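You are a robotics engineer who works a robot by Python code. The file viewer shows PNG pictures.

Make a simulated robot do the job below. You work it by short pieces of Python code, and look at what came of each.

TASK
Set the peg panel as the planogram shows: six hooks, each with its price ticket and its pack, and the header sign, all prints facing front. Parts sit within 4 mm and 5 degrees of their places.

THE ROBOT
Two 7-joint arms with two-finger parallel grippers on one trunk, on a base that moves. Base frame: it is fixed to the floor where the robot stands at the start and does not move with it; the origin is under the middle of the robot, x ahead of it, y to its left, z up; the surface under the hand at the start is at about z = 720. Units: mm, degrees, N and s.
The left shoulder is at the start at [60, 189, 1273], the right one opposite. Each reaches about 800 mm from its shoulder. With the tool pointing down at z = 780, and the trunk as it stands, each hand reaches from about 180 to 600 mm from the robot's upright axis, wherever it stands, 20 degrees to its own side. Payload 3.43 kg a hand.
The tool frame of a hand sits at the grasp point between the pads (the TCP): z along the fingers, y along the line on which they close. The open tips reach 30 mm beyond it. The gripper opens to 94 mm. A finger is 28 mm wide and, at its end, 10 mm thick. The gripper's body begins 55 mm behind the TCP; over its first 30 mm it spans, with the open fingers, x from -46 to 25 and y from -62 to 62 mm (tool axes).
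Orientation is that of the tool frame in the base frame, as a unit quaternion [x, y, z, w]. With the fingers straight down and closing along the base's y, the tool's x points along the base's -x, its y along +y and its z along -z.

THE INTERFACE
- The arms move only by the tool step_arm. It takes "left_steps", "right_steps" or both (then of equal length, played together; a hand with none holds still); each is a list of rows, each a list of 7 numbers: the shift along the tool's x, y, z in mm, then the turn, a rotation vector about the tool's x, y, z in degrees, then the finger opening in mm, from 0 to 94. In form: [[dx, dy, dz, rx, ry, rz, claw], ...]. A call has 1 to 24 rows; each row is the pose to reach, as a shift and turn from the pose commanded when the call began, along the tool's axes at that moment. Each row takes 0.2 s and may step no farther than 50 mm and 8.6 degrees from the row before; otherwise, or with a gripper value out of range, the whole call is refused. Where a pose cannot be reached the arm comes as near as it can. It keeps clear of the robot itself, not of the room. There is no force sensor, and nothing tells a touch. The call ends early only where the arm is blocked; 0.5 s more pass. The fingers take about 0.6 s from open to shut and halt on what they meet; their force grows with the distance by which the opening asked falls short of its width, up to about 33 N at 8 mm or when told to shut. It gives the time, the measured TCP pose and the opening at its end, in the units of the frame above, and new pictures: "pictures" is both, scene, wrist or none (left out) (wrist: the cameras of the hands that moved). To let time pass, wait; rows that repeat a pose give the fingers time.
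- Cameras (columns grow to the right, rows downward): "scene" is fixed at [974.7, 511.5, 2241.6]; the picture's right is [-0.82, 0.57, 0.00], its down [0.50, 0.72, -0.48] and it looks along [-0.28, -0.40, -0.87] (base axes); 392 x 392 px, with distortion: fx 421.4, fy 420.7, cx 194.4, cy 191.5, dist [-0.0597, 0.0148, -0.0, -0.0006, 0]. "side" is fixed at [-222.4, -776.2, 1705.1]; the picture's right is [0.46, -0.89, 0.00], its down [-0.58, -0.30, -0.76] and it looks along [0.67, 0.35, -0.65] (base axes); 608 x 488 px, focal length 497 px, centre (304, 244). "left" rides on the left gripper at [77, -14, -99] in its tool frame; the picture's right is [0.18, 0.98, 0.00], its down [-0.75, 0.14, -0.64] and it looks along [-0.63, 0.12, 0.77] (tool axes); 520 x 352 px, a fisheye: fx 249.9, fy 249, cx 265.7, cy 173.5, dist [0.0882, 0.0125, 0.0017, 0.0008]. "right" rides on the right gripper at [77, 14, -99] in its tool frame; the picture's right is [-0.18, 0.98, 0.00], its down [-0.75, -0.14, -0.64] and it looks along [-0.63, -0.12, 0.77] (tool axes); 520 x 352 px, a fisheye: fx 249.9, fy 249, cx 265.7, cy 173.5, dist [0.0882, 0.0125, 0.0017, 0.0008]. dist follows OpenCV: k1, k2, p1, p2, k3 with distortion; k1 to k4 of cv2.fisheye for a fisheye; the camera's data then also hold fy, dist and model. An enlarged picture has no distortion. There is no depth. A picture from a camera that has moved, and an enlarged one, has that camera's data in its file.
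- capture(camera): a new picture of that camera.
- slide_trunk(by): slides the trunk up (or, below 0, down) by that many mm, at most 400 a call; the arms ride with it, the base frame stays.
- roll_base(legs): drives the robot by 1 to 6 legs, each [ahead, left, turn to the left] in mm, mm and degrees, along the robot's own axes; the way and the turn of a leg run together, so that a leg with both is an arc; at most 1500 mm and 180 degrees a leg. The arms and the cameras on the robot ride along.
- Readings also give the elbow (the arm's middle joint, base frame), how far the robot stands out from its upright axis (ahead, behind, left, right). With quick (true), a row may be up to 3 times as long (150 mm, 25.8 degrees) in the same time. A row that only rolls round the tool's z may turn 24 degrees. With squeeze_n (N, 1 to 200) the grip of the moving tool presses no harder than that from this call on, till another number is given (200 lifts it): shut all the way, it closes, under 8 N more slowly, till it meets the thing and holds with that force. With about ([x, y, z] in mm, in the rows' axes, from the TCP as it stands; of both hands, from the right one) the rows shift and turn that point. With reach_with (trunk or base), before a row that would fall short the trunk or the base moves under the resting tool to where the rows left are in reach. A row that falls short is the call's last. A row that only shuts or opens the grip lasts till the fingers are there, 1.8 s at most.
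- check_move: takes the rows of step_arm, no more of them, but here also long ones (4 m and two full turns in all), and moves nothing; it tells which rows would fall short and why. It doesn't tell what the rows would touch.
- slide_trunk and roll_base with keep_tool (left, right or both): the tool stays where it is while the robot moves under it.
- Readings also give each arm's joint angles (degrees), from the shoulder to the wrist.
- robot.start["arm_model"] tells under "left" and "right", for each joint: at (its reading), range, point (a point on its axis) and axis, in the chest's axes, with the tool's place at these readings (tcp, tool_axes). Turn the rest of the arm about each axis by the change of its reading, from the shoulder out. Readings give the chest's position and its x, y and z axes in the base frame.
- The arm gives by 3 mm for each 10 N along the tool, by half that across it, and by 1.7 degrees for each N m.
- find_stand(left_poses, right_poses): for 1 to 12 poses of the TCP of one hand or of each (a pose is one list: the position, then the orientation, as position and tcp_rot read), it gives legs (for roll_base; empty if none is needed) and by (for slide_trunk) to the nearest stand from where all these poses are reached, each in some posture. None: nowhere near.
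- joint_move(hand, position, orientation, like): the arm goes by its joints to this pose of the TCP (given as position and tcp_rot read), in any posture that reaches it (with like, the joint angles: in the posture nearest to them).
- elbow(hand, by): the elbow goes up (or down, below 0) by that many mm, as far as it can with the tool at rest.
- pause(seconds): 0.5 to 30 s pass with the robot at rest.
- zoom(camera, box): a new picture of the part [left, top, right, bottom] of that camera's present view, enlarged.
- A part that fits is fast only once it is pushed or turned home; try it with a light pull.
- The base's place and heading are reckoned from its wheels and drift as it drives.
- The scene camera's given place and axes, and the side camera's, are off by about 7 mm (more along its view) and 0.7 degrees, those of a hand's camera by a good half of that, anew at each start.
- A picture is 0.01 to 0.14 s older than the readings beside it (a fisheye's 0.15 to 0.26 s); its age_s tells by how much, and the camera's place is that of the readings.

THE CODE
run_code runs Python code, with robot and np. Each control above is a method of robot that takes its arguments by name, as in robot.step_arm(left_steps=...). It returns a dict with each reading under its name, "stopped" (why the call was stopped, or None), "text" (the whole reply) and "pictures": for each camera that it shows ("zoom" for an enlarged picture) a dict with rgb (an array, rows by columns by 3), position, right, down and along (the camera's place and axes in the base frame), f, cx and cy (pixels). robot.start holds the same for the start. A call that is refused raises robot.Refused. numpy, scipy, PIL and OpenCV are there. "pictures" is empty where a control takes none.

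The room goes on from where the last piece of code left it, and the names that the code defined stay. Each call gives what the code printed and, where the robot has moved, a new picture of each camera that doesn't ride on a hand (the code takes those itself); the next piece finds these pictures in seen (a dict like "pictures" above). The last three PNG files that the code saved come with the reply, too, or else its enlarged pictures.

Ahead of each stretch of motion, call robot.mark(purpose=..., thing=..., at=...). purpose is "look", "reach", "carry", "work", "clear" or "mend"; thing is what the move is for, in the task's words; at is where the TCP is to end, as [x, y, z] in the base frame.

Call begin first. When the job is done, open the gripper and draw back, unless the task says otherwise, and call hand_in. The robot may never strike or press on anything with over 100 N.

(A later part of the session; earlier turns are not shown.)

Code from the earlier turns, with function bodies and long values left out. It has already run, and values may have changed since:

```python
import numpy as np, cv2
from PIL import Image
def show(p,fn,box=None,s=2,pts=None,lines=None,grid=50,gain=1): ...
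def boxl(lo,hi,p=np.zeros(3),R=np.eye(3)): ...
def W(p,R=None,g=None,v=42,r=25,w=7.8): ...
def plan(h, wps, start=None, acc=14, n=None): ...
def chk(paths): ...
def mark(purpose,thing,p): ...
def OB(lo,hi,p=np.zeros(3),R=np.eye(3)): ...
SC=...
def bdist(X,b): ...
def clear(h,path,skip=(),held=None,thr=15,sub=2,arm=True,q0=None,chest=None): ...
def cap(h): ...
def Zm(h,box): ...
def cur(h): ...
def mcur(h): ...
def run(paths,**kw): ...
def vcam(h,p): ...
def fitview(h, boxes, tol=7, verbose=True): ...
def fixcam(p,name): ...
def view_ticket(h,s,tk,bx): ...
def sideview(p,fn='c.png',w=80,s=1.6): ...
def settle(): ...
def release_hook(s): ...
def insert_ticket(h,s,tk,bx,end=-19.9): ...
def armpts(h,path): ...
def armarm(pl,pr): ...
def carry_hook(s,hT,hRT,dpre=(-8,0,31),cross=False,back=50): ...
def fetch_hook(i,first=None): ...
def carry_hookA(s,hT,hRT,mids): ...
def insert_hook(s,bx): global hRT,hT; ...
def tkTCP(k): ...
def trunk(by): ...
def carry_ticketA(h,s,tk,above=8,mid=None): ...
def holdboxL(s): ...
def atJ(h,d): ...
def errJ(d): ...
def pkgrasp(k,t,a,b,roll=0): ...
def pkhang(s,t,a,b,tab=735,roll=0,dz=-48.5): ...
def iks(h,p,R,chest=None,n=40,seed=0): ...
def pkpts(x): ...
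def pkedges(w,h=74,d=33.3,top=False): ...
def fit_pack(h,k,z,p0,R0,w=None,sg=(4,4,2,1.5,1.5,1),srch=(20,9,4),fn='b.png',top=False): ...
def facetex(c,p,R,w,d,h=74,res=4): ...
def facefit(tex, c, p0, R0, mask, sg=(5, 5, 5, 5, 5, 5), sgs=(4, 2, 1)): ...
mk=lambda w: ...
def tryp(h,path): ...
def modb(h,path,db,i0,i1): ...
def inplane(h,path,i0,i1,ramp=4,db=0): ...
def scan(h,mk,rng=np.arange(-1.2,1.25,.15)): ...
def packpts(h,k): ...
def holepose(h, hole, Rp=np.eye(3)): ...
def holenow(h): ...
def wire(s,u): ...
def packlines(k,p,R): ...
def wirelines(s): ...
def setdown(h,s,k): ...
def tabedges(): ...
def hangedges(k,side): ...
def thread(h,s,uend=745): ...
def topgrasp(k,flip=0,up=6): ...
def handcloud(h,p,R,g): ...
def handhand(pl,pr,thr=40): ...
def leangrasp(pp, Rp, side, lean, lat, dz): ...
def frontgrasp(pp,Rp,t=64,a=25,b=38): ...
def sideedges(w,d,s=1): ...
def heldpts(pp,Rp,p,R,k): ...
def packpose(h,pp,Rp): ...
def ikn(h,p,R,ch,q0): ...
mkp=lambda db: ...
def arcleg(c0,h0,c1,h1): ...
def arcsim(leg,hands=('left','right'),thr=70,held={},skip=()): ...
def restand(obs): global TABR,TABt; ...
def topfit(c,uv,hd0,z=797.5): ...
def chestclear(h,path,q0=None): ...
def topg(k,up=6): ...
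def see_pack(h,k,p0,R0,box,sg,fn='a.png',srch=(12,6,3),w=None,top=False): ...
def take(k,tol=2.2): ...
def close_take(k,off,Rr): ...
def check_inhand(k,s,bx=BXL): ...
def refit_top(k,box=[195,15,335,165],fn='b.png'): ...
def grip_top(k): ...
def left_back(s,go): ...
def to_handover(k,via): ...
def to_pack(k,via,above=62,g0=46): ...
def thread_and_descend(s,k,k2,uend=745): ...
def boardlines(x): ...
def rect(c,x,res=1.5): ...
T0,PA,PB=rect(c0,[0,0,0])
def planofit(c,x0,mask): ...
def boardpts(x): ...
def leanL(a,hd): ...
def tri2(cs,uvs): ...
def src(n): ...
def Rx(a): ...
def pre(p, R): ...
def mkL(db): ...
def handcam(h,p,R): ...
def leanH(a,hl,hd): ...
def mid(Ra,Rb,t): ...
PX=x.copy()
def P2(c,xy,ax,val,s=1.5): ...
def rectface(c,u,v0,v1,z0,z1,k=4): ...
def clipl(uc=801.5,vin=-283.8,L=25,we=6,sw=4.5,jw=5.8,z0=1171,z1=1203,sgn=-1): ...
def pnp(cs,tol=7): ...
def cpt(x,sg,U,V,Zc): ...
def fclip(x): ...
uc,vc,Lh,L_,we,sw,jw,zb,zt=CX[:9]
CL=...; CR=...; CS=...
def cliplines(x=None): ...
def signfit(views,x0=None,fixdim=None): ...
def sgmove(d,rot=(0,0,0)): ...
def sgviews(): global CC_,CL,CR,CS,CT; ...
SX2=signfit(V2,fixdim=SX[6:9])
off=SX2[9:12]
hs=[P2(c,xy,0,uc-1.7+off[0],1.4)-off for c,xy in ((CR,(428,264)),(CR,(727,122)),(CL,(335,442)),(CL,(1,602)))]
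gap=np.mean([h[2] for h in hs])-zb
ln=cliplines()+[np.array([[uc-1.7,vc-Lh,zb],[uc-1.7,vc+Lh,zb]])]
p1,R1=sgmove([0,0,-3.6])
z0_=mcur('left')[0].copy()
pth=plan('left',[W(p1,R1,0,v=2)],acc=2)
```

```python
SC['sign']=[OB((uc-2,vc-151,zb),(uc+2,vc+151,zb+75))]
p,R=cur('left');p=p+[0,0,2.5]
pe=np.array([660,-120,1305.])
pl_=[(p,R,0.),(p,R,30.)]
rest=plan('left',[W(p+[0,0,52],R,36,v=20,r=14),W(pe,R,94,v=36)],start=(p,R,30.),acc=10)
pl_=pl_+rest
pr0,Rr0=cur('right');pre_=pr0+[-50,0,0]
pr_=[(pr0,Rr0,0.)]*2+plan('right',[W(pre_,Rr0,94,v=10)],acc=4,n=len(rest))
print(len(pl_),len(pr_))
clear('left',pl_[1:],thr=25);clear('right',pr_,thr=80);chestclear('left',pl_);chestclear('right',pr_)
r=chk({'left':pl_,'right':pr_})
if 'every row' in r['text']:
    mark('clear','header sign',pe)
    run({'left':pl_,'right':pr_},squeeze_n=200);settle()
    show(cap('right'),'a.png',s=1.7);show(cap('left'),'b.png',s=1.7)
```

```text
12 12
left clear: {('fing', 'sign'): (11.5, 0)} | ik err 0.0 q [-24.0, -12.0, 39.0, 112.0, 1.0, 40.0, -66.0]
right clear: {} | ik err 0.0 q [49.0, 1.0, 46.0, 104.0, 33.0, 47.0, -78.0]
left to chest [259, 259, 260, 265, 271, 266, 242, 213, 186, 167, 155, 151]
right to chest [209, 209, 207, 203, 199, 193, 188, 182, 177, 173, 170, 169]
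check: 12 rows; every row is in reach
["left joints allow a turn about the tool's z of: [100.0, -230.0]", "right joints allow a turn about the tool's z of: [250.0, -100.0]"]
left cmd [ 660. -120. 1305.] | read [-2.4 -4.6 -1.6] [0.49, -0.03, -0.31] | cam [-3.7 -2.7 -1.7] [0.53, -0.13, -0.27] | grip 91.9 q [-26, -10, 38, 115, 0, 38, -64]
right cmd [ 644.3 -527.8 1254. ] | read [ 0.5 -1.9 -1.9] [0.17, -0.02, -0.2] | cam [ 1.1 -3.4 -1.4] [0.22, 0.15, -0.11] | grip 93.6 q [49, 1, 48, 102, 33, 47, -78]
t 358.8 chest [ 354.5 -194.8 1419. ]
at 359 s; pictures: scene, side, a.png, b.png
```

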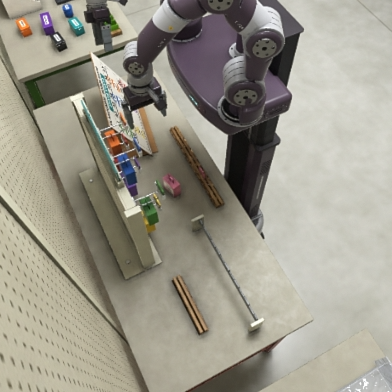

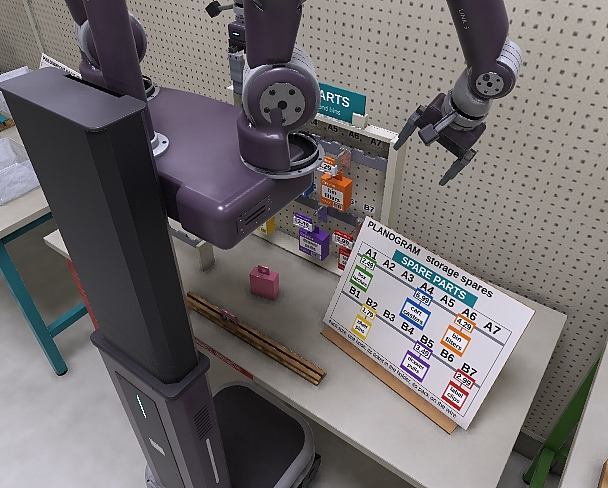

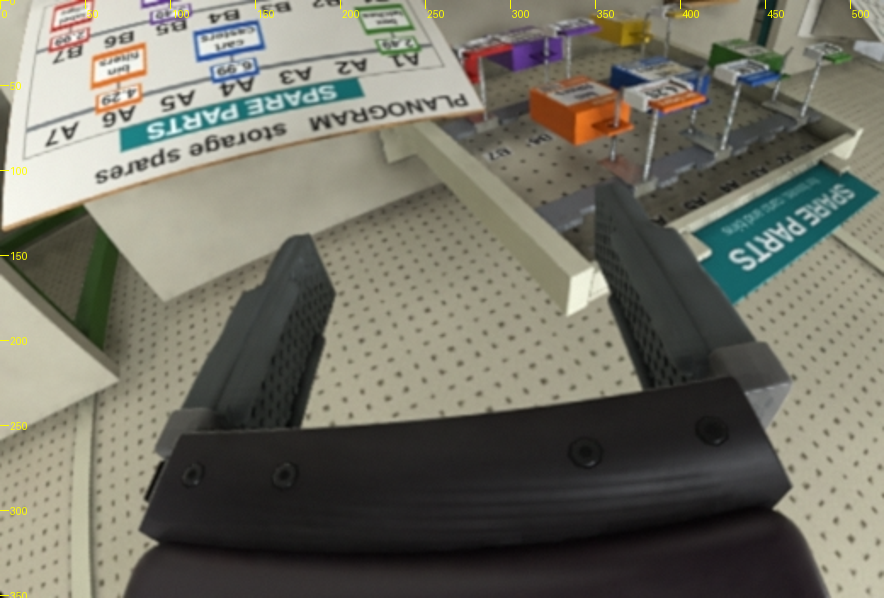

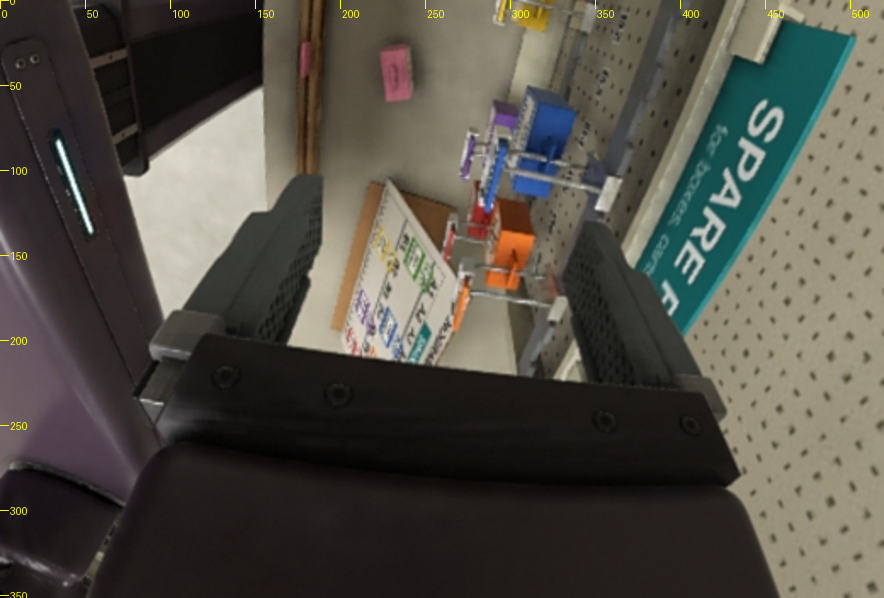

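```python
fitview('right',[[270,50,350,130],[330,60,410,140],[390,40,470,120]])
fitview('left',[[320,0,400,80],[320,60,400,140]])
ln=[]
for n,bs in SC.items():
    if n[:2] in ('hk','tk','pk') and 'pink' not in n:
        for b in bs: ln+=boxl(-b[2],b[2],b[0],b[1])
ln+=boxl((uc-2,vc-151,zb),(uc+2,vc+151,zb+75))
F1_=vcam('right',Zm('right',[260,0,400,125]));F2_=vcam('right',Zm('right',[360,0,520,150]));F3_=vcam('left',Zm('left',[240,20,400,200]))
show(F1_,'a.png',s=2,lines=ln);show(F2_,'b.png',s=2,lines=ln);show(F3_,'c.png',s=2,lines=ln)
```

```text
right dots [35, 28, 41] inl 99 med 0.2 view [-0.25, 1.97, 1.2, -0.0, -0.04, -0.04] sd [0.11, 0.06, 0.09] 
   tool [ 645.1 -529.2 1253.9] - cmd [ 0.8 -1.4 -0.1] [0.21, 0.11, -0.15]
left dots [25, 33] inl 58 med 0.17 view [-0.35, 0.81, 0.93, 0.12, -0.14, 0.2] sd [0.12, 0.1, 0.09] 
   tool [ 656.5 -121.6 1304.2] - cmd [-3.5 -1.6 -0.8] [0.64, -0.25, -0.05]
at 359 s; pictures: a.png, b.png, c.png
```

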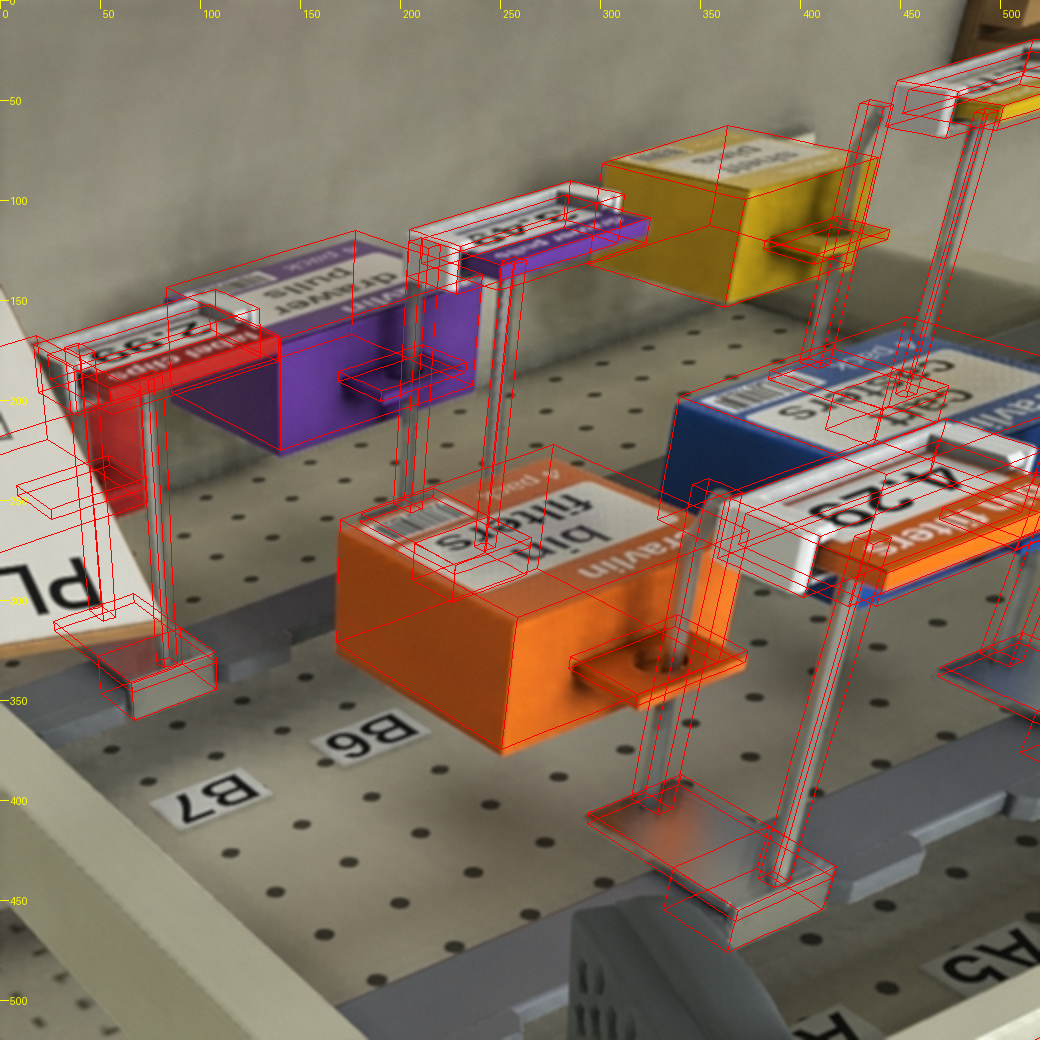

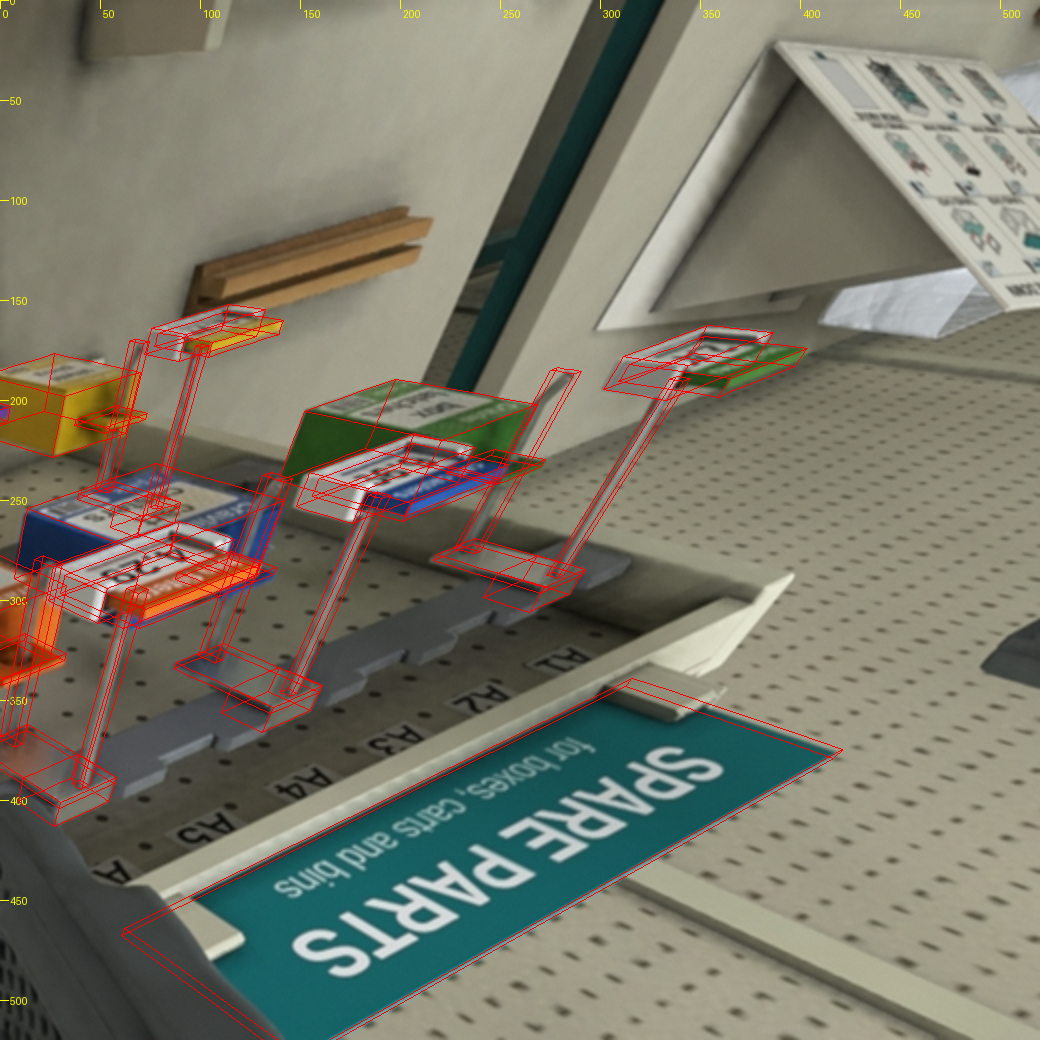

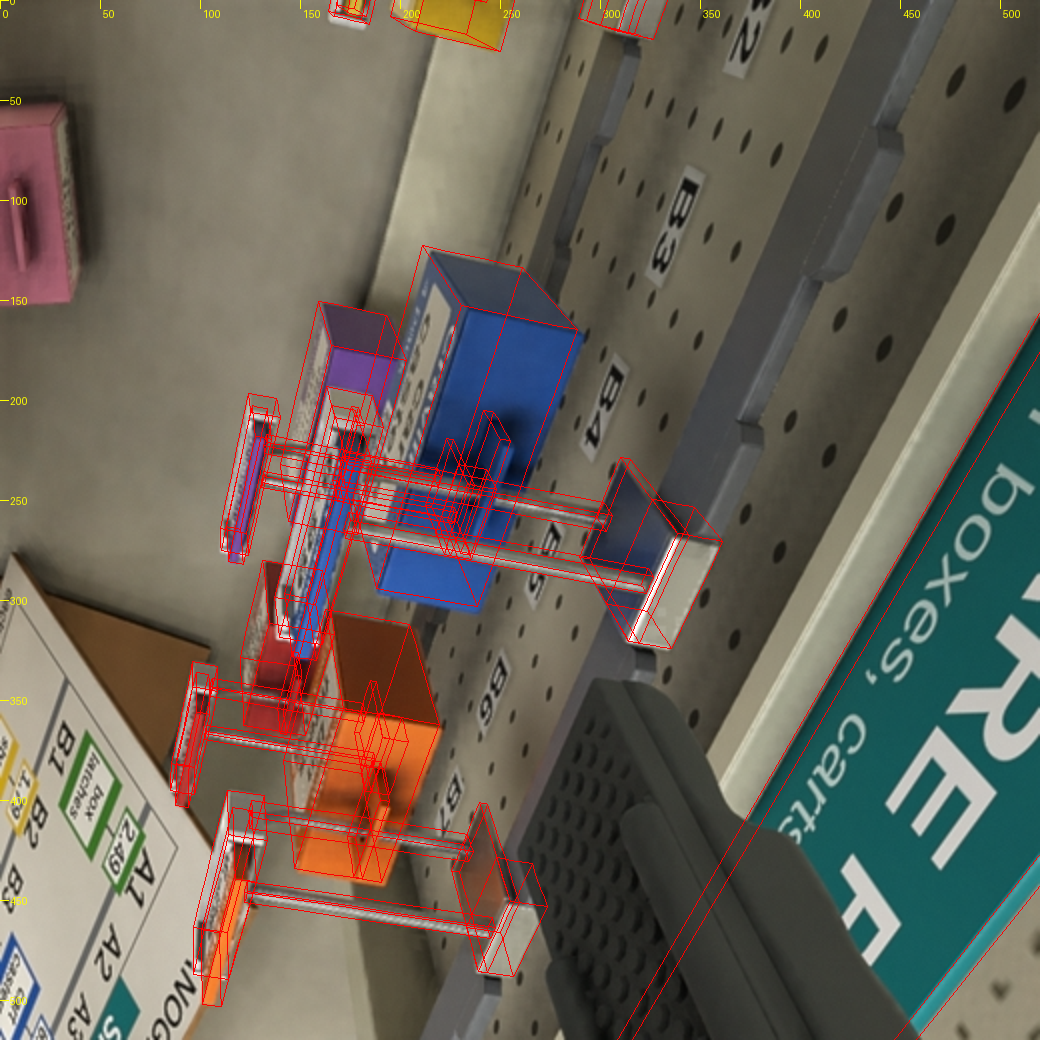

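```python
cs=fixcam(Zm('side',[315,205,545,440]),'side')
mask=(PA>25)&(PA<400)&(PB>25)&(PB<270)
x=planofit(cs,PX,mask);B=boardpts(x);print({n:round(float(min(bdist(B,b).min() for b in SC[n])),1) for n in ('hkB7','tkB7')})
show(cs,'a.png',s=1.7,grid=0)
def upright(c,fn,s=2):
    # turn the picture so that the room's up is up
    a=np.degrees(np.arctan2(c['right'][2],-c['down'][2]));Image.fromarray(c['rgb']).resize((int(c['rgb'].shape[1]*s),int(c['rgb'].shape[0]*s)),Image.BICUBIC).rotate(a,Image.BICUBIC,expand=False).save(fn)
upright(vcam('right',Zm('right',[255,0,520,175])),'b.png',2)
z=vcam('left',Zm('left',[245,115,285,160]));show(z,'c.png',s=1.4,grid=0)
```

```text
planogram centre shift [ -4.3 -38. ] = 38.2 mm, turn 0.19 rms 0.09
{'hkB7': 3.1, 'tkB7': 6.0}
at 359 s; pictures: a.png, b.png, c.png
```

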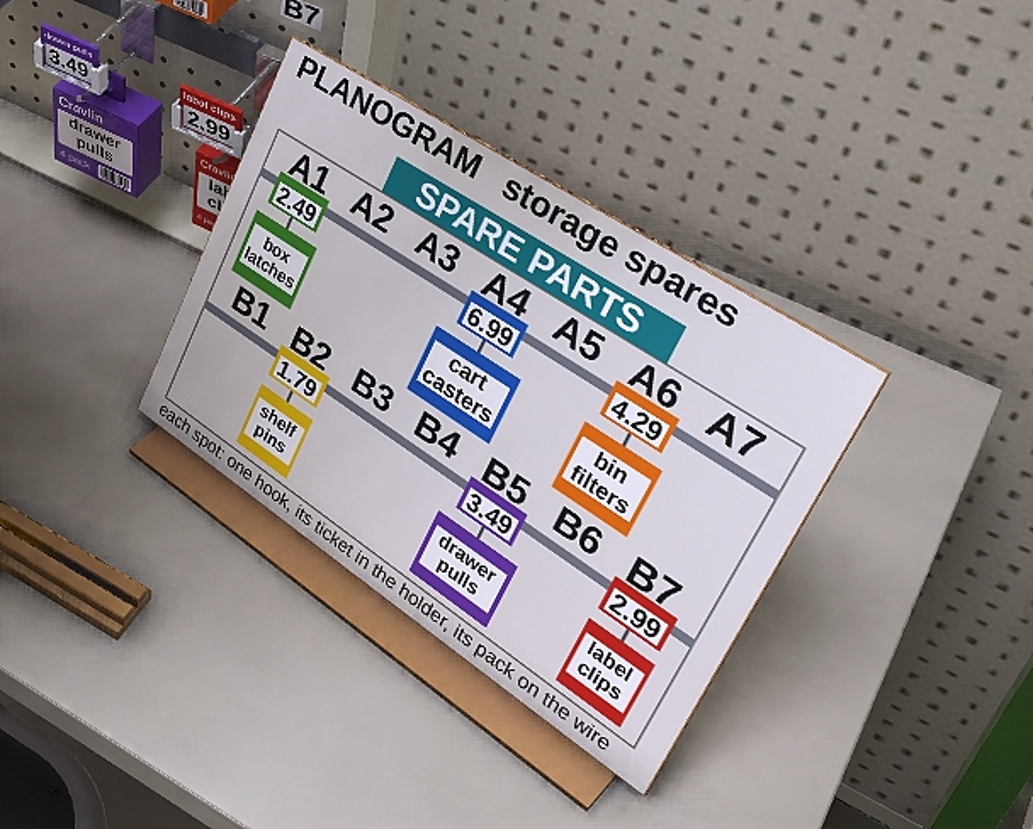

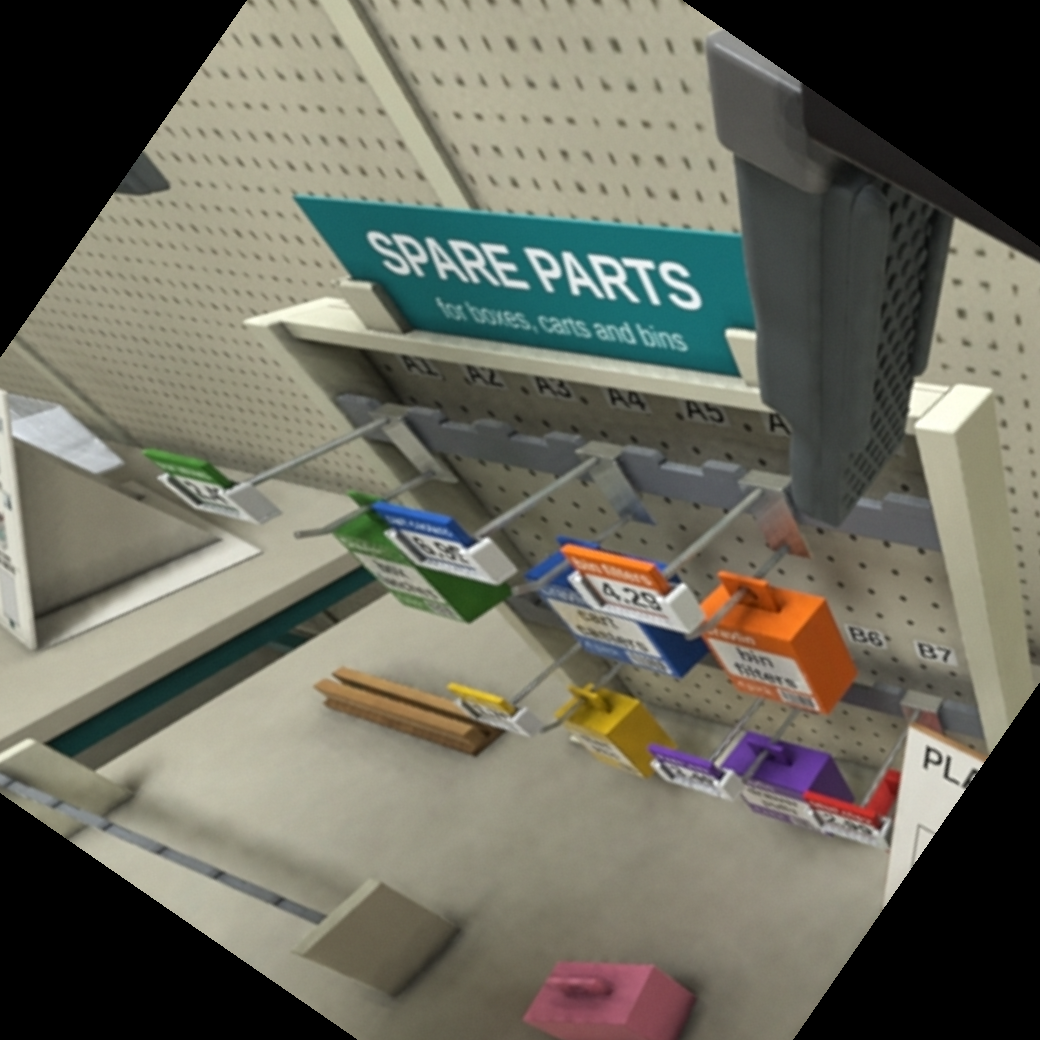

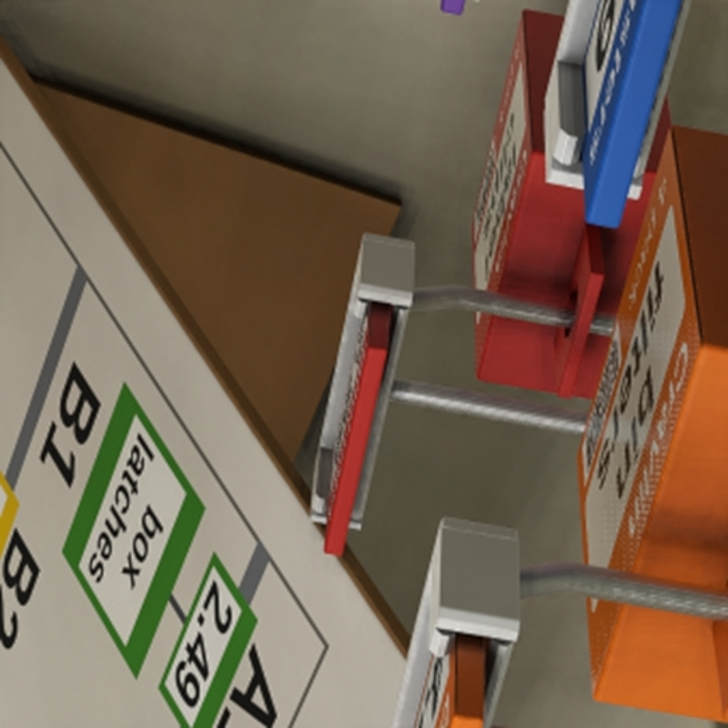

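Request:
hand_in()

```text
Handed in.
```

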